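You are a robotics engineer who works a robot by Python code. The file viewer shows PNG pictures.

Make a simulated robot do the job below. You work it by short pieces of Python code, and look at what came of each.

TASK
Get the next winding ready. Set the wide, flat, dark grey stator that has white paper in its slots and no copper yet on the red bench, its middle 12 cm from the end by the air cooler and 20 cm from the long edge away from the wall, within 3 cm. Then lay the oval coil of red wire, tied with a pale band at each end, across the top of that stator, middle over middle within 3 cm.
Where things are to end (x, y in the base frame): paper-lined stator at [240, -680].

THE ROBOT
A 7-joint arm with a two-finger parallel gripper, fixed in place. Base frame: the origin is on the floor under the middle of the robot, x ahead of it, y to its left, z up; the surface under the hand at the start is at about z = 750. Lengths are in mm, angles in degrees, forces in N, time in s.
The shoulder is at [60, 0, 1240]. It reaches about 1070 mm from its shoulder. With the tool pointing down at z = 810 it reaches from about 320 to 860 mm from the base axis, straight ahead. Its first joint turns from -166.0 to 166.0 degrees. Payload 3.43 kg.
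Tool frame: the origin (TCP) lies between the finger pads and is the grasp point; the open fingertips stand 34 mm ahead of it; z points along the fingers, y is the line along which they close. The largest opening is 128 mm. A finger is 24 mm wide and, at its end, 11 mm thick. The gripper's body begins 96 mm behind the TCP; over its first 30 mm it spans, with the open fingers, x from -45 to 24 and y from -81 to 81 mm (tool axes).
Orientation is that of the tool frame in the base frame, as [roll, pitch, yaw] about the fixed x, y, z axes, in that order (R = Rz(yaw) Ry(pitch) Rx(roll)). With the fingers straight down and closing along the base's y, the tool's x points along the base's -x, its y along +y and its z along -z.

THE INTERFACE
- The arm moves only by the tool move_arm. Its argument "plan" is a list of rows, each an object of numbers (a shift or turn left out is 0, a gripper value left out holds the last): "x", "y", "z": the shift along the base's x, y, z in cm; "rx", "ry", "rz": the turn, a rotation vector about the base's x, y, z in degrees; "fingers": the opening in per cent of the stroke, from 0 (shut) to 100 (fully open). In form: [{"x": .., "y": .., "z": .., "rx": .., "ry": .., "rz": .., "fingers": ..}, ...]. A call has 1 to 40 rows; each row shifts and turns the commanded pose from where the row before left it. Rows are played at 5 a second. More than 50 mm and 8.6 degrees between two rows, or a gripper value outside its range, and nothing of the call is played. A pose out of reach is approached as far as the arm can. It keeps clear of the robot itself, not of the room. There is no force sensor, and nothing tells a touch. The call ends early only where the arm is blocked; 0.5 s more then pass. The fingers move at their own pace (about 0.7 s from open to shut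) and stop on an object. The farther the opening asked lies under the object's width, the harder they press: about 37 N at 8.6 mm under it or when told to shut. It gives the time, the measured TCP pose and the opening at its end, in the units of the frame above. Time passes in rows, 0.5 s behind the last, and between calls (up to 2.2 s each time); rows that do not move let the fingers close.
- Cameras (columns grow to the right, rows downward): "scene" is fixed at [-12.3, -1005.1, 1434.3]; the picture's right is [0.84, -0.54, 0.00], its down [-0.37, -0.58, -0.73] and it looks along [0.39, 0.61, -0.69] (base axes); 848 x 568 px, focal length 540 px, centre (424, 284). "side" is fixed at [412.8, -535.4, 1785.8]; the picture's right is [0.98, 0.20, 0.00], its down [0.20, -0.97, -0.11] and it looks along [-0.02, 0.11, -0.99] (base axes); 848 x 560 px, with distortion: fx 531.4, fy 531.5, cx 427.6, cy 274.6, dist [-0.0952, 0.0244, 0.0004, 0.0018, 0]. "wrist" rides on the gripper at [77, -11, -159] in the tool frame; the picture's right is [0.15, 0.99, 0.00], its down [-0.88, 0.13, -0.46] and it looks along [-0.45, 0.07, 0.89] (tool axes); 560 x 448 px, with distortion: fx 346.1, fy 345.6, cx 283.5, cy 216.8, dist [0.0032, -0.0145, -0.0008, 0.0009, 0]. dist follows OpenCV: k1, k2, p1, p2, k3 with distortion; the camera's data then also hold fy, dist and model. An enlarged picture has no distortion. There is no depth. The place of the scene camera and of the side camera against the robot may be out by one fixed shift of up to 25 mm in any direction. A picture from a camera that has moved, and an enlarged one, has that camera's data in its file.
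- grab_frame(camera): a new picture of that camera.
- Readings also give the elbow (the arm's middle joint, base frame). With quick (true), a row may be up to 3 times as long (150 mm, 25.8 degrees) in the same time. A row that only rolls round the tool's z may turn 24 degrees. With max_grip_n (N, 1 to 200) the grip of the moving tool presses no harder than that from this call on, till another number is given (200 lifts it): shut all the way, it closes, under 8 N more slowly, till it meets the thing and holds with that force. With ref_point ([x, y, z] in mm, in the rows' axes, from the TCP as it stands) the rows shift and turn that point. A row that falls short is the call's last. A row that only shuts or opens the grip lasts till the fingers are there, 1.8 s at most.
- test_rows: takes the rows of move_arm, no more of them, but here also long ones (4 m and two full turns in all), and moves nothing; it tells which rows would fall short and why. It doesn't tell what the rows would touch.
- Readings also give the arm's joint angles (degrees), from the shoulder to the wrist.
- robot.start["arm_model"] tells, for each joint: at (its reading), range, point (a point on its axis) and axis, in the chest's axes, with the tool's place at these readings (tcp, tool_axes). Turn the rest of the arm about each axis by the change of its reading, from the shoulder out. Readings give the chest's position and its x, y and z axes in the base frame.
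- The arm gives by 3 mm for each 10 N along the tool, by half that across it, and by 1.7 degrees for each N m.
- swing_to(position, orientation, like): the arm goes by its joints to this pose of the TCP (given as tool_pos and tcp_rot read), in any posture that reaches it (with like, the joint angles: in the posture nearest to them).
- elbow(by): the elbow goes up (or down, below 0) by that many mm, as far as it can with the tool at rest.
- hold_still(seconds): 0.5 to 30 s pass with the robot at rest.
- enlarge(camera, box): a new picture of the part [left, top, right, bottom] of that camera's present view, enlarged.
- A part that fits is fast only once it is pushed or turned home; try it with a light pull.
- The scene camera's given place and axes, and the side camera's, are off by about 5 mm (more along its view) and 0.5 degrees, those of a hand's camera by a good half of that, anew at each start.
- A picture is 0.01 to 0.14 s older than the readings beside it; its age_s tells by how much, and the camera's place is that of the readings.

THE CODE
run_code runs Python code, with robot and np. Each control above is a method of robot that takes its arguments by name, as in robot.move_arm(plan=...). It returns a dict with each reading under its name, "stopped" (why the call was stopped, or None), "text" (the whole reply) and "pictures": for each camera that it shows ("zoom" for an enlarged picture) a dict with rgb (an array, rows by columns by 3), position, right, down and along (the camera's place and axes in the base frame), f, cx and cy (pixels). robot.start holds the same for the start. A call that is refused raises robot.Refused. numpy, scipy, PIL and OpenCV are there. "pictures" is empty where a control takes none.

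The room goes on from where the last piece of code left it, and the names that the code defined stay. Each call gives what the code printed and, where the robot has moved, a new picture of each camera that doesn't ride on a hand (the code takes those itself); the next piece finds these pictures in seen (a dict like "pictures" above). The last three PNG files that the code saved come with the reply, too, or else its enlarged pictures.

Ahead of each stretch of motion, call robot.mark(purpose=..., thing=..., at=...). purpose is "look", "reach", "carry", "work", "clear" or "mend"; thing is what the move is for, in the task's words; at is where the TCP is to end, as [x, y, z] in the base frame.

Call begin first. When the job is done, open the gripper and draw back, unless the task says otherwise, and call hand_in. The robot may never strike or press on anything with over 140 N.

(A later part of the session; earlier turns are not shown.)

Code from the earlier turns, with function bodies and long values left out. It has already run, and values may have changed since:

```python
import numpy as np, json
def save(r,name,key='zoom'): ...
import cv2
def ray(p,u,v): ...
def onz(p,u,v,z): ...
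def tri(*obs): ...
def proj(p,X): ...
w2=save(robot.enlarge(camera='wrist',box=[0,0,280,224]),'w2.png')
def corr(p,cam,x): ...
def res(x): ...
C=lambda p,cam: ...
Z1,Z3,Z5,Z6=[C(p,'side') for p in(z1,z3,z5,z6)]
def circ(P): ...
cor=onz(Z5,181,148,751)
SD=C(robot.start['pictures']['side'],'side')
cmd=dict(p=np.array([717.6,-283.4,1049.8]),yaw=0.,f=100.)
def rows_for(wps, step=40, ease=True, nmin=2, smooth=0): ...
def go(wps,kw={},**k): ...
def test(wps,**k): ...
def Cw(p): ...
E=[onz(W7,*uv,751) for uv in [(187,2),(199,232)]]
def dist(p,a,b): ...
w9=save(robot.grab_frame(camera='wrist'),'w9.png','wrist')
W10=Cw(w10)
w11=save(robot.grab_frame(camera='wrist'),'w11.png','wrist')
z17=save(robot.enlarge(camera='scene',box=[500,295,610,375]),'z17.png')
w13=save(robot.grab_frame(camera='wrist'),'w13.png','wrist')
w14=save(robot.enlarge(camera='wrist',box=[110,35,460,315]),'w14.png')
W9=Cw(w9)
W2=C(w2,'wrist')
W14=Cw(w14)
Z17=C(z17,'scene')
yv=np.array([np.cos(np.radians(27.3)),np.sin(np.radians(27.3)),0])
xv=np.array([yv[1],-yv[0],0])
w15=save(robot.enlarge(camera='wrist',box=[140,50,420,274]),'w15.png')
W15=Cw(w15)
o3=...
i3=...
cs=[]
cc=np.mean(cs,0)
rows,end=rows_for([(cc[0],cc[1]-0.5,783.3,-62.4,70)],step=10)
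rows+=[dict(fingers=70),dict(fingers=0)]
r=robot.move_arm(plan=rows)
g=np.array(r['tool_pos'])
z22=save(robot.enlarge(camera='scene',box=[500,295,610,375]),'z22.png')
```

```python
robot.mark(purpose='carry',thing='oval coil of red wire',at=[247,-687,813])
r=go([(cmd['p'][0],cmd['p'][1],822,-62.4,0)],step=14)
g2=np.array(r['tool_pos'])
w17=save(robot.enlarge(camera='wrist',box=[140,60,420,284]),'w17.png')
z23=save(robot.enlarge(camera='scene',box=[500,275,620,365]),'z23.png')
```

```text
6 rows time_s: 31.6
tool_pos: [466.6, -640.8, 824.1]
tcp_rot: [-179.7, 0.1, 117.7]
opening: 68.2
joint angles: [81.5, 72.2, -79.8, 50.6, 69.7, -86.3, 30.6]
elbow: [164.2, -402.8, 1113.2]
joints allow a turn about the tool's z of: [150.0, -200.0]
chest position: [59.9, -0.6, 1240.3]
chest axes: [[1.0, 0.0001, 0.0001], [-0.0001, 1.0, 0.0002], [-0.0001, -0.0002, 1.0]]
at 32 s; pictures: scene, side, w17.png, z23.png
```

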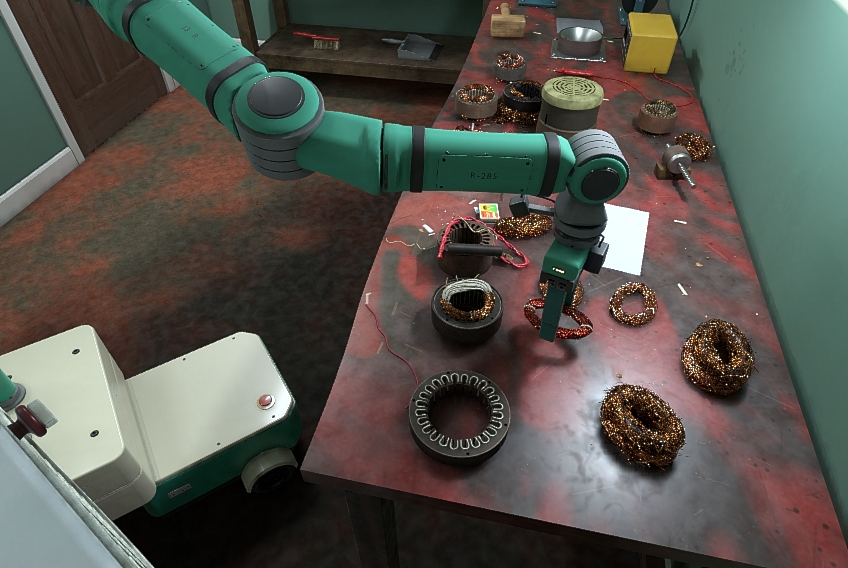

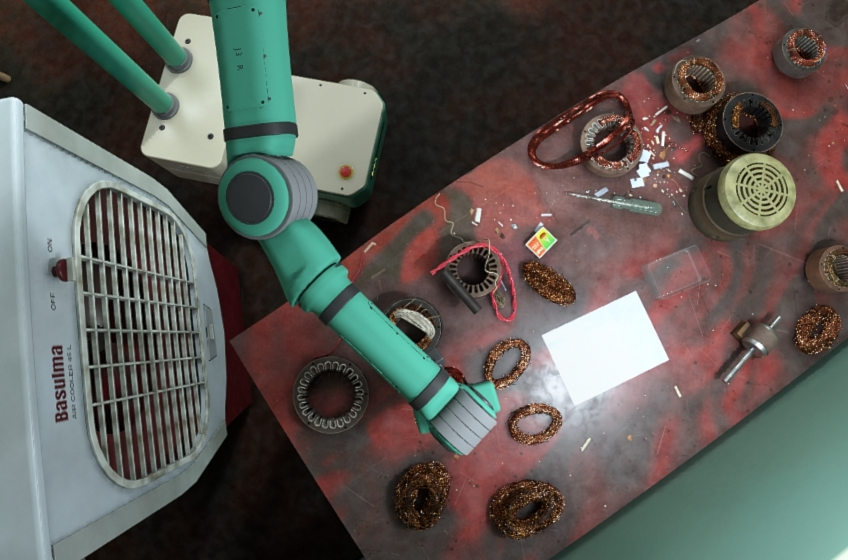

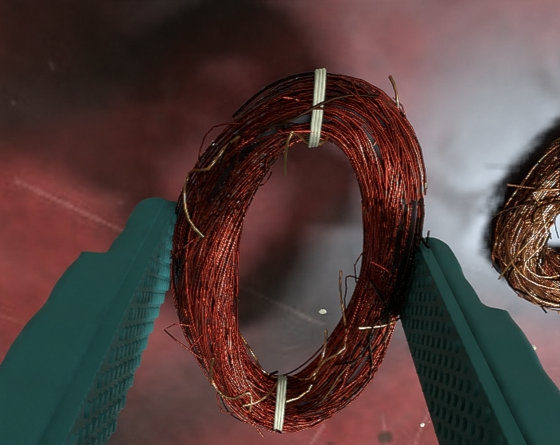

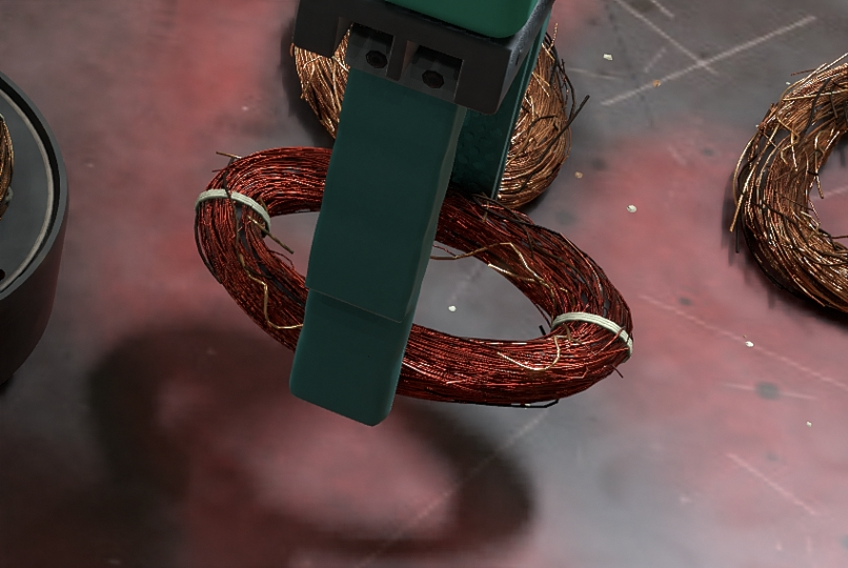

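```python
W17=Cw(w17)
o4=[(320,71),(365,80),(405,118),(424,180),(421,245),(398,320),(365,385),(325,419),(278,431),(232,413),(195,360),(173,290),(175,215),(194,155),(228,112),(272,81)]
i4=[(313,147),(345,156),(361,205),(357,270),(335,330),(307,365),(281,375),(253,356),(238,305),(240,240),(256,188),(284,154)]
def coil_c(W,zc):
    cs=[]
    for pts in(o4,i4):
        e=cv2.fitEllipse(np.array([onz(W,*uv,zc)[:2] for uv in pts],np.float32));print(e);cs.append(e[0])
    return np.mean(cs,0)
off=coil_c(W17,758+g2[2]-g[2])-g2[:2];print(off)
robot.mark(purpose='carry',thing='oval coil of red wire',at=[247,-687,813])
tx,ty=247-off[0],-687.2-off[1]
r=go([(450,-646,852,-62.4,0),(262,-684,852,-62.4,0),(tx-0.5,ty-0.5,826,-62.4,0)],step=32,smooth=14)
g3=np.array(r['tool_pos'])
w18=save(robot.enlarge(camera='wrist',box=[110,35,460,315]),'w18.png')
z24=save(robot.enlarge(camera='scene',box=[385,360,535,470]),'z24.png')
```

```text
((468.70648193359375, -640.995361328125), (70.92741394042969, 113.59911346435547), 28.167936325073242)
((468.5802917480469, -639.9365844726562), (34.803443908691406, 73.17261505126953), 27.582626342773438)
[2.  0.3]
11 rows time_s: 34.2
tool_pos: [246.2, -687.7, 826.2]
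tcp_rot: [-179.7, 0.2, 117.7]
opening: 68.2
joint angles: [106.8, 70.2, -82.1, 67.0, 68.5, -89.1, 21.2]
elbow: [-20.8, -406.3, 1098.8]
joints allow a turn about the tool's z of: [160.0, -190.0]
chest position: [59.8, -0.6, 1240.4]
chest axes: [[1.0, 0.0001, 0.0001], [-0.0001, 1.0, 0.0002], [-0.0001, -0.0002, 1.0]]
at 34 s; pictures: scene, side, w18.png, z24.png
```

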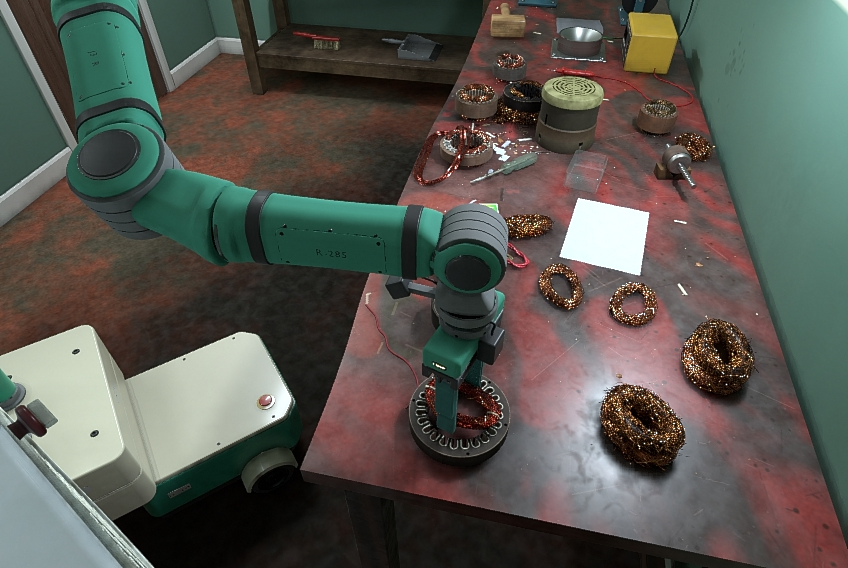

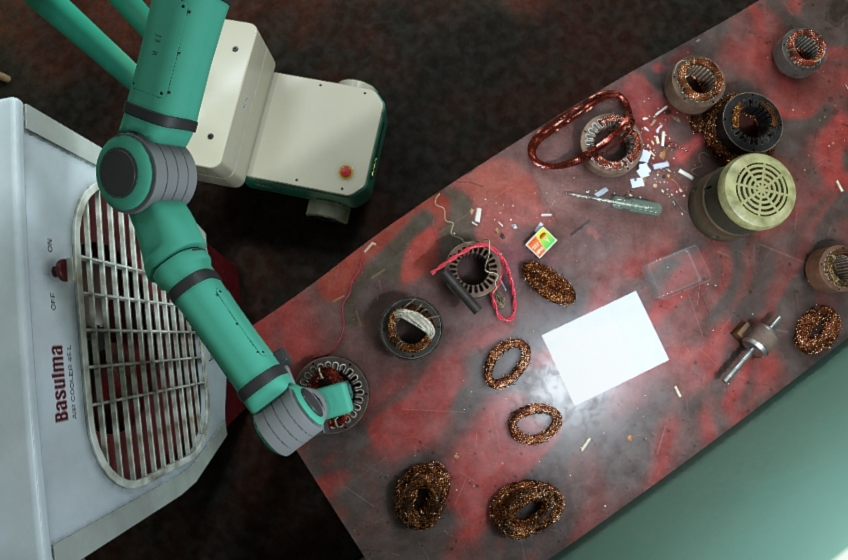

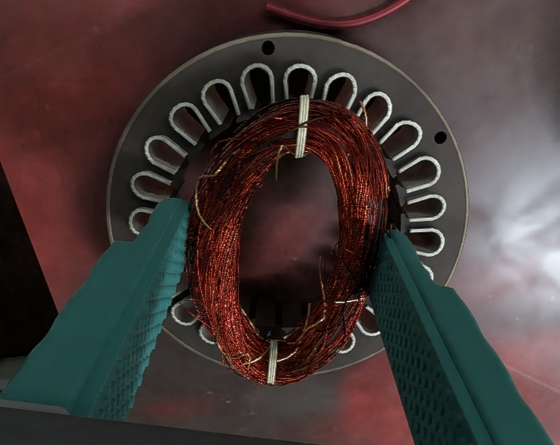

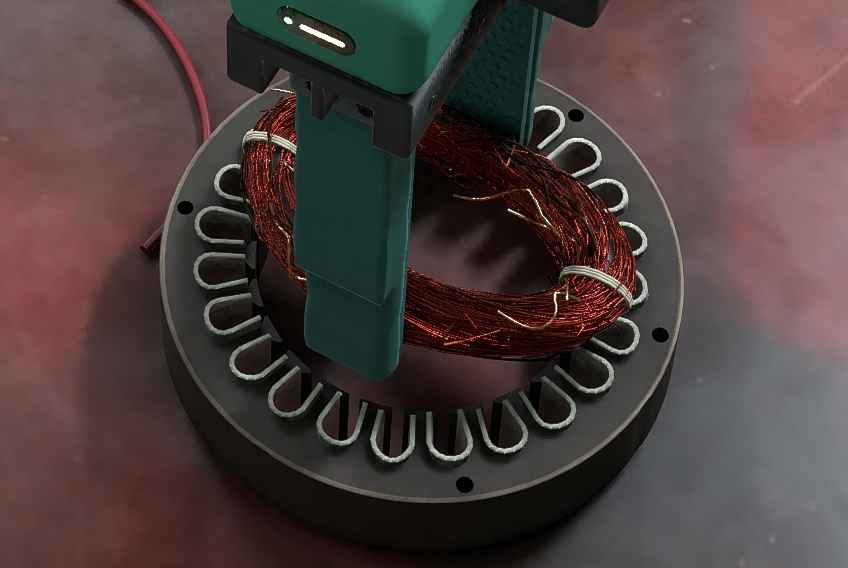

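```python
W18=Cw(w18);Z24=C(z24,'scene');Z22=C(z22,'scene')
zt=778.3
sw=circ([onz(W18,*uv,zt) for uv in [(267.5,47.5),(440.5,137.5)]]+[onz(W14,*(142,295),zt)])
print('holes now',[onz(W18,*uv,zt) for uv in [(267.5,47.5),(440.5,137.5)]],'holes before',[onz(W14,*uv,zt) for uv in [(258,48),(427,135)]])
print('rim',circ([onz(W18,*uv,zt) for uv in [(288,31),(190,62),(125,135),(107,215),(400,68),(457,140),(468,205),(455,275),(200,357),(360,362)]]))
print('coil (wrist)',g3[:2]+off)
ss=circ([onz(Z24,*uv,zt) for uv in [(185,208),(576,115.5),(660.5,335),(464.5,485)]]);print('stator scene',ss)
zc=758+g3[2]-g[2]
u=np.array([np.cos(np.radians(-62.2)),np.sin(np.radians(-62.2))])
# silhouette tangents along the long axis
for nm,uv in dict(left=(241,175),right=(637,280)).items():
    p=onz(Z24,*uv,zc);print(nm,p,(p[:2]-ss[0])@u)
print('band B',tri((Z24,600,273),(W18,272.5,362)))
```

```text
holes now [array([ 202. , -636.7,  778.3]), array([ 271.2, -623.8,  778.3])] holes before [array([ 201.8, -637.8,  778.3]), array([ 270.6, -624.9,  778.3])]
rim (array([ 247.7, -686.4]), np.float64(71.61886985037393))
coil (wrist) [ 248.2 -687.4]
stator scene (array([ 249. , -683.6]), np.float64(66.68148734368287))
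left [ 214.7 -646.4  800.2] -48.89131760411946
right [ 283.9 -729.9  800.2] 57.28074749664448
band B (array([ 271.4, -726.1,  806.3]), [2.6, 2.6])
at 34 s; pictures: none, as the robot has not moved
```

```python
robot.mark(purpose='carry',thing='oval coil of red wire',at=[245.5,-686.7,814])
r=go([(cmd['p'][0]-0.5,cmd['p'][1]+1.0,813.3,-62.4,0)],step=5)
w19=save(robot.enlarge(camera='wrist',box=[110,35,460,315]),'w19.png')
z25=save(robot.enlarge(camera='scene',box=[385,360,535,470]),'z25.png')
```

```text
4 rows time_s: 35.3
tool_pos: [244.0, -686.3, 815.8]
tcp_rot: [-179.7, 0.2, 117.7]
opening: 68.2
joint angles: [106.8, 70.0, -83.4, 66.4, 68.9, -87.7, 21.1]
elbow: [-21.2, -405.0, 1096.8]
joints allow a turn about the tool's z of: [160.0, -190.0]
chest position: [59.8, -0.6, 1240.4]
chest axes: [[1.0, 0.0001, 0.0001], [-0.0001, 1.0, 0.0001], [-0.0001, -0.0001, 1.0]]
at 35 s; pictures: scene, side, w19.png, z25.png
```

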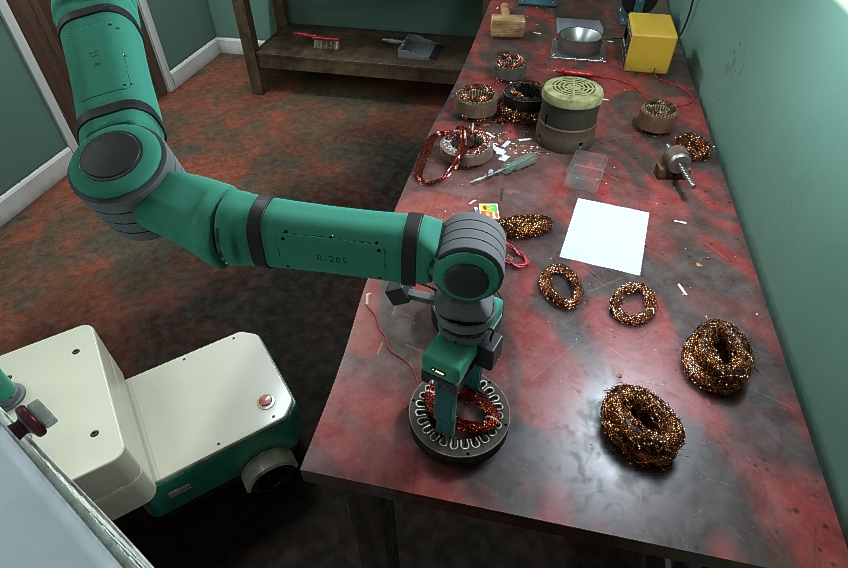

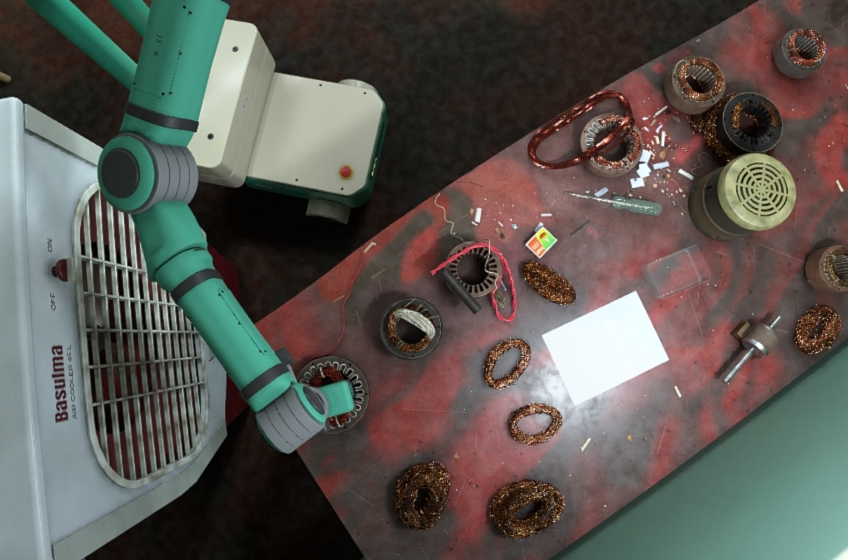

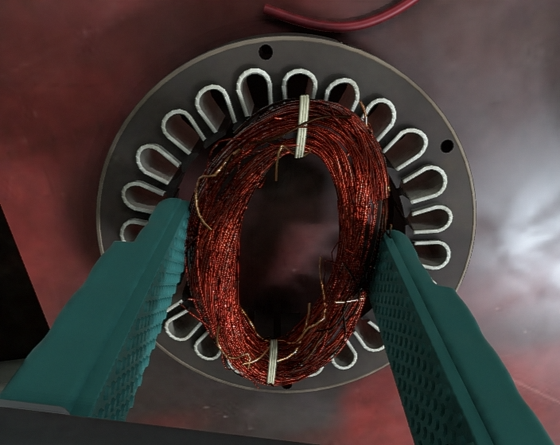

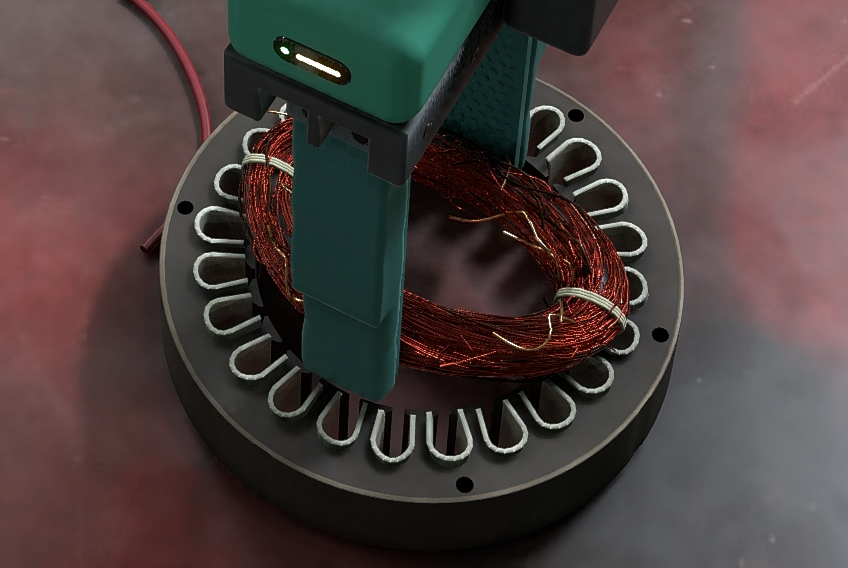

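```python
robot.mark(purpose='carry',thing='oval coil of red wire',at=[245,-686.7,813.5])
r=robot.move_arm(plan=[dict(x=0.05,y=-0.03,z=-0.2),dict(z=0)]);cmd['p']+=np.array([.5,-.3,-2]);print(r['text'])
robot.mark(purpose='clear',thing='oval coil of red wire',at=[245,-686.7,813.5])
r=robot.move_arm(plan=[dict(fingers=62)]);cmd['f']=62.;print(r['text'])
w20=save(robot.enlarge(camera='wrist',box=[110,35,460,315]),'w20.png')
z26=save(robot.enlarge(camera='scene',box=[385,360,535,470]),'z26.png')
```

```text
time_s: 35.7
tool_pos: [244.0, -686.3, 815.8]
tcp_rot: [-179.8, 0.2, 117.7]
opening: 68.2
joint angles: [106.8, 70.0, -83.4, 66.3, 68.9, -87.7, 21.1]
elbow: [-21.2, -405.0, 1096.8]
joints allow a turn about the tool's z of: [160.0, -190.0]
chest position: [59.7, -0.3, 1240.4]
chest axes: [[1.0, 0.0001, 0.0002], [-0.0001, 1.0, -0.0001], [-0.0002, 0.0001, 1.0]]
time_s: 36.3
tool_pos: [243.5, -686.8, 815.3]
tcp_rot: [-180.0, 0.0, 117.7]
opening: 79.0
joint angles: [106.8, 69.9, -83.3, 66.1, 69.0, -87.7, 20.9]
elbow: [-18.1, -406.2, 1096.1]
joints allow a turn about the tool's z of: [160.0, -190.0]
chest position: [59.7, -0.5, 1240.4]
chest axes: [[1.0, 0.0001, 0.0002], [-0.0001, 1.0, 0.0], [-0.0002, 0.0, 1.0]]
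at 36 s; pictures: scene, side, w20.png, z26.png
```

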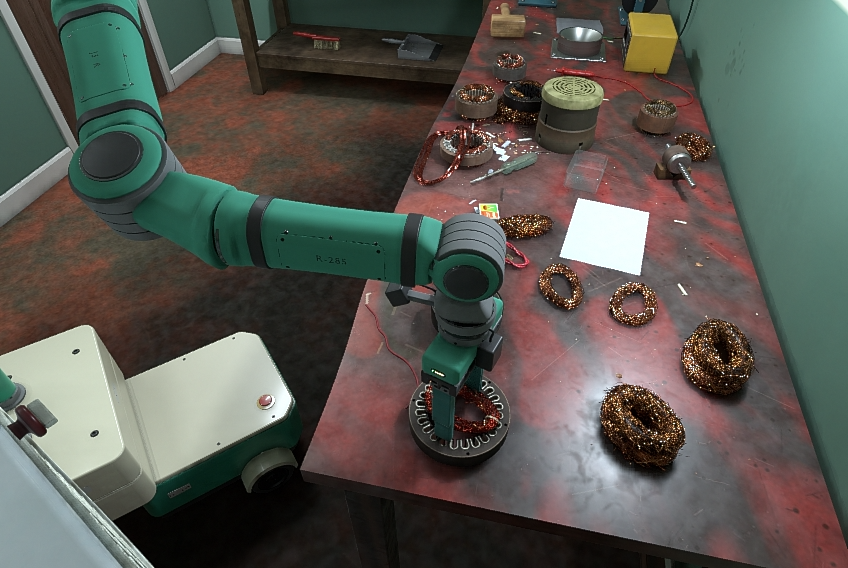

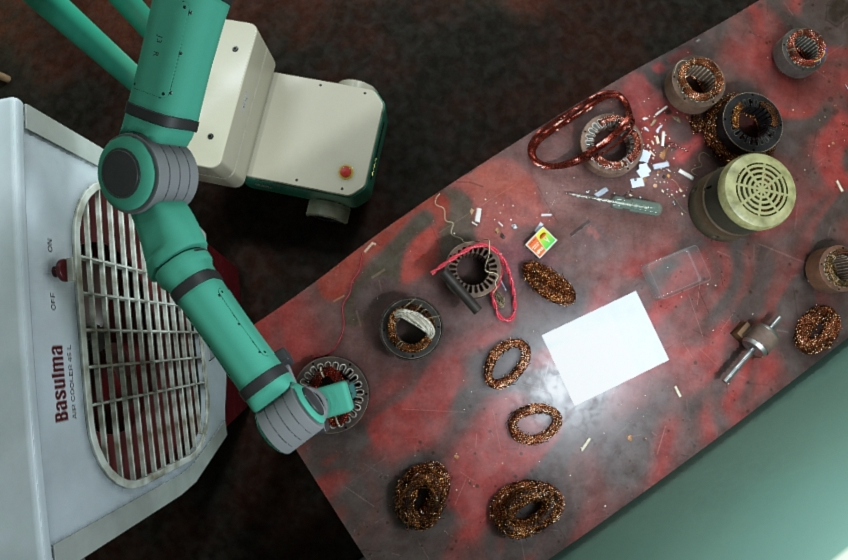

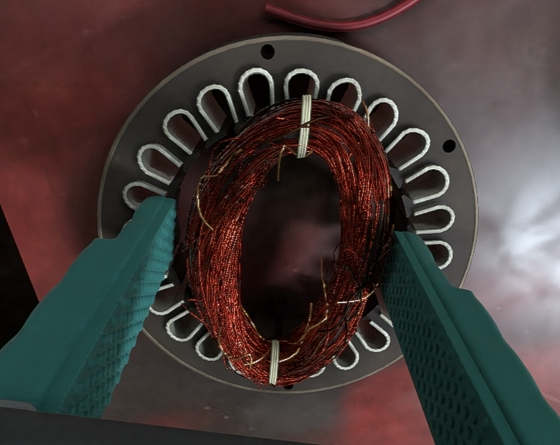

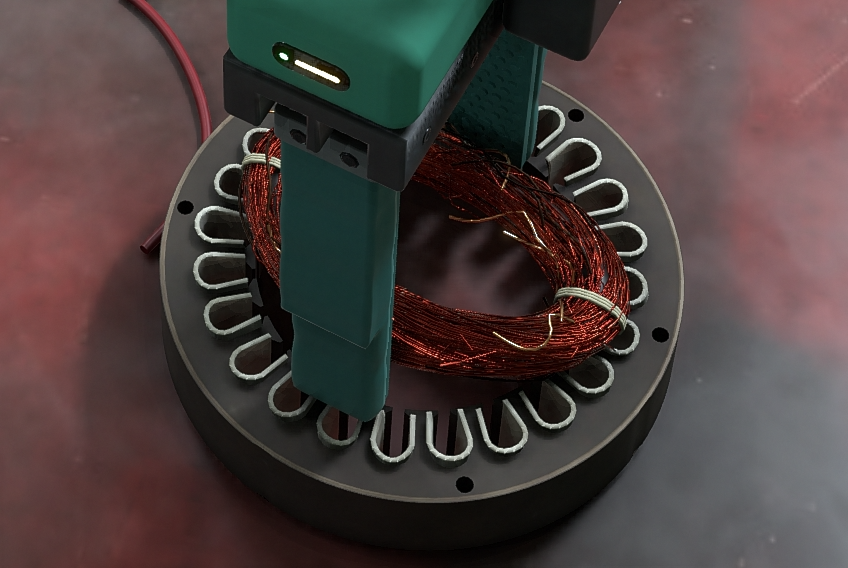

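```python
robot.mark(purpose='clear',thing='oval coil of red wire',at=[244,-687,970])
x,y=cmd['p'][:2]
r=go([(x,y,845,-62.4,62),(x,y,970,-62.4,100)],step=36)
w21=save(robot.enlarge(camera='wrist',box=[170,0,400,184]),'w21.png')
z27=save(robot.enlarge(camera='side',box=[270,340,410,445]),'z27.png')
z28=save(robot.enlarge(camera='scene',box=[385,360,535,470]),'z28.png')
```

```text
7 rows time_s: 38.1
tool_pos: [244.0, -687.3, 972.1]
tcp_rot: [-180.0, 0.0, 117.7]
opening: 125.6
joint angles: [107.8, 79.6, -76.7, 72.2, 75.8, -99.2, 24.4]
elbow: [-28.7, -418.5, 1172.4]
joints allow a turn about the tool's z of: [150.0, -190.0]
chest position: [59.8, -0.6, 1240.4]
chest axes: [[1.0, 0.0001, 0.0001], [-0.0001, 1.0, 0.0001], [-0.0001, -0.0001, 1.0]]
at 38 s; pictures: scene, side, w21.png, z27.png, z28.png
```

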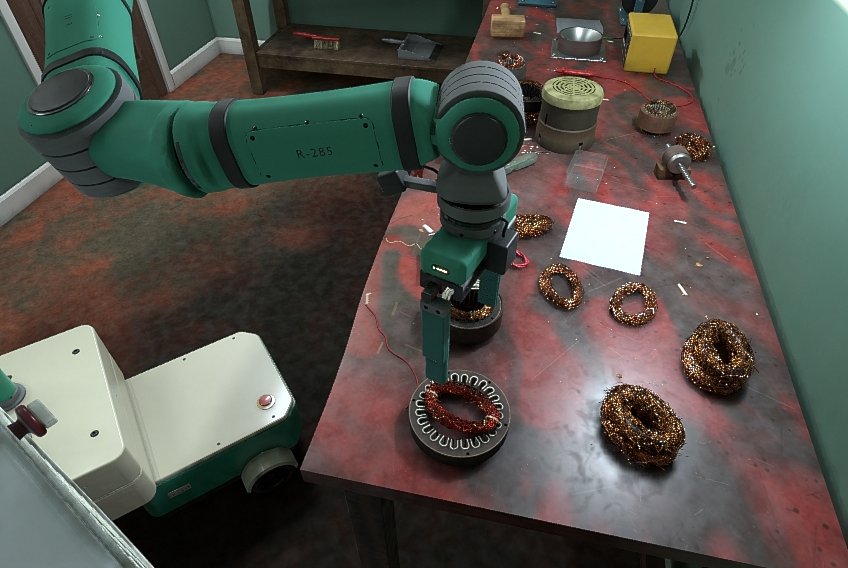

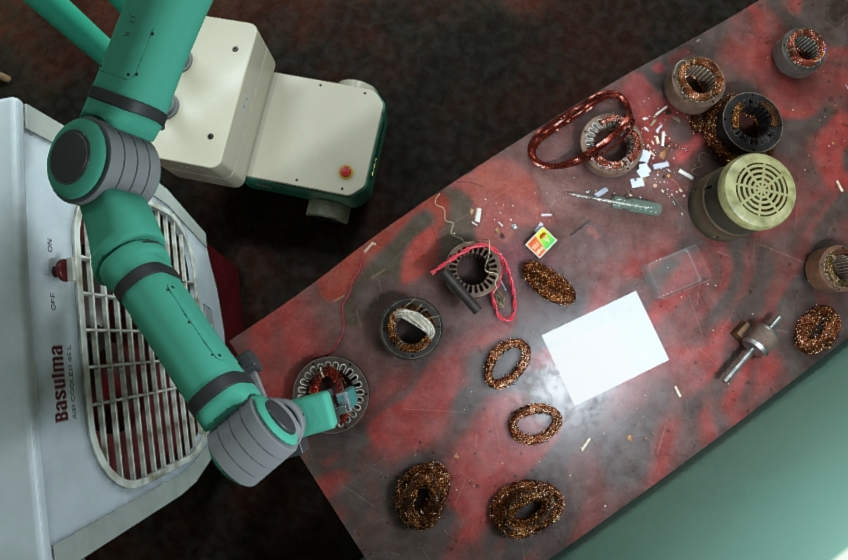

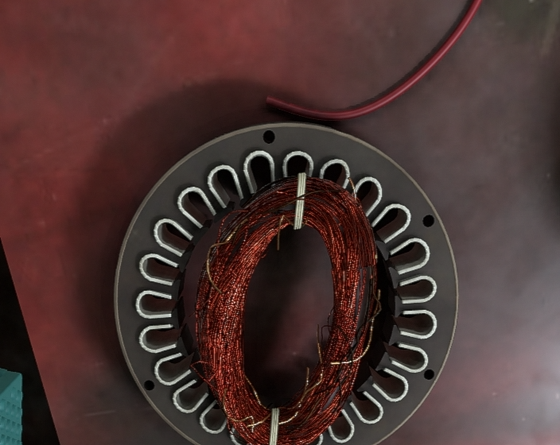

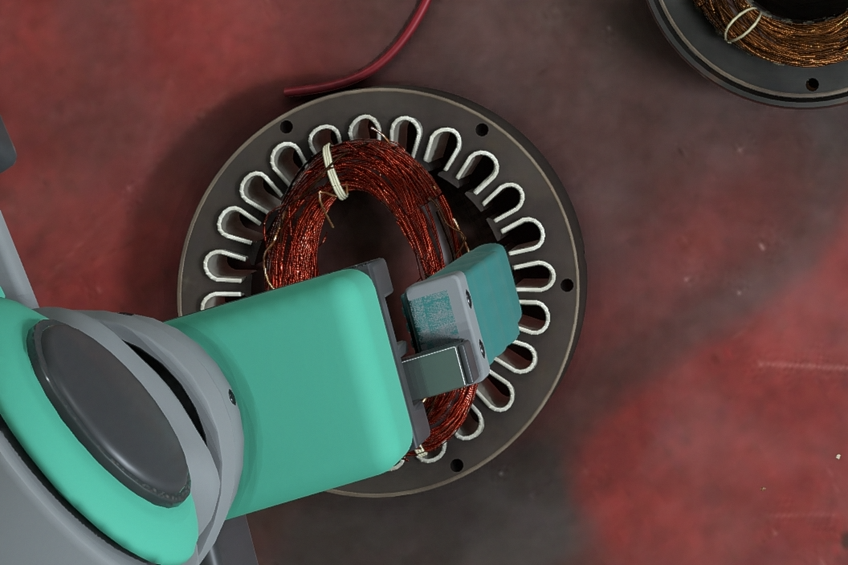

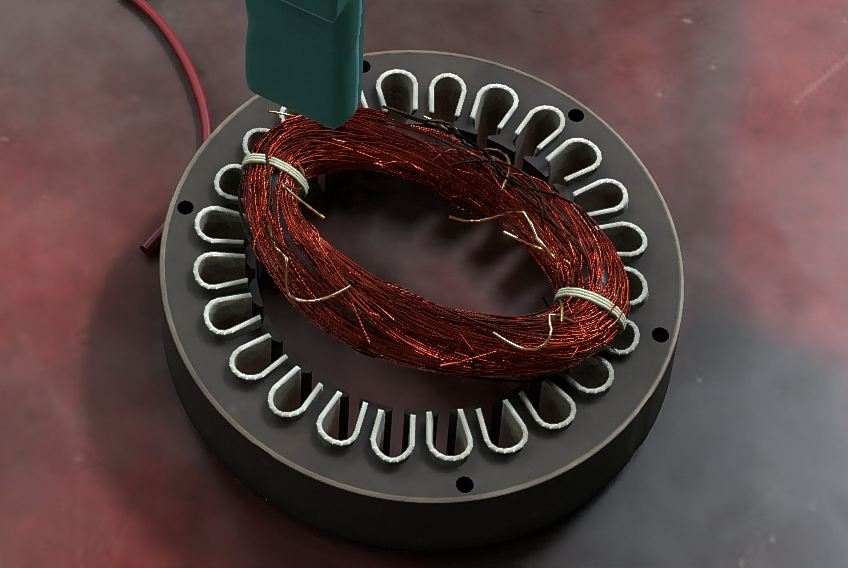

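```python
W21=Cw(w21);Z28=C(z28,'scene')
c=circ([onz(W21,*uv,778.5) for uv in [(268.5,136.5),(428.5,221),(429,374),(149,385)]])[0]
A=tri((W21,300,201),(Z28,275,164));B=tri((W21,275,428),(Z28,594,295))
print('stator',c,'to end',dist(c,*E),'to long edge',dist(c,cor,onz(SD,755,2,751)))
print('bands',A,B,'coil middle off by',np.linalg.norm((A[0]+B[0])[:2]/2-c))
```

```text
stator [ 247.6 -687.8] to end 119.07882903468766 to long edge 199.22676711967364
bands (array([ 224.4, -648.1,  799.8]), [0.1, 0.1]) (array([ 271.1, -726.2,  798.2]), [1.5, 1.5]) coil middle off by 0.6521377035453358
at 38 s; pictures: none, as the robot has not moved
```

Request:
hand_in()

```text
Handed in.
```

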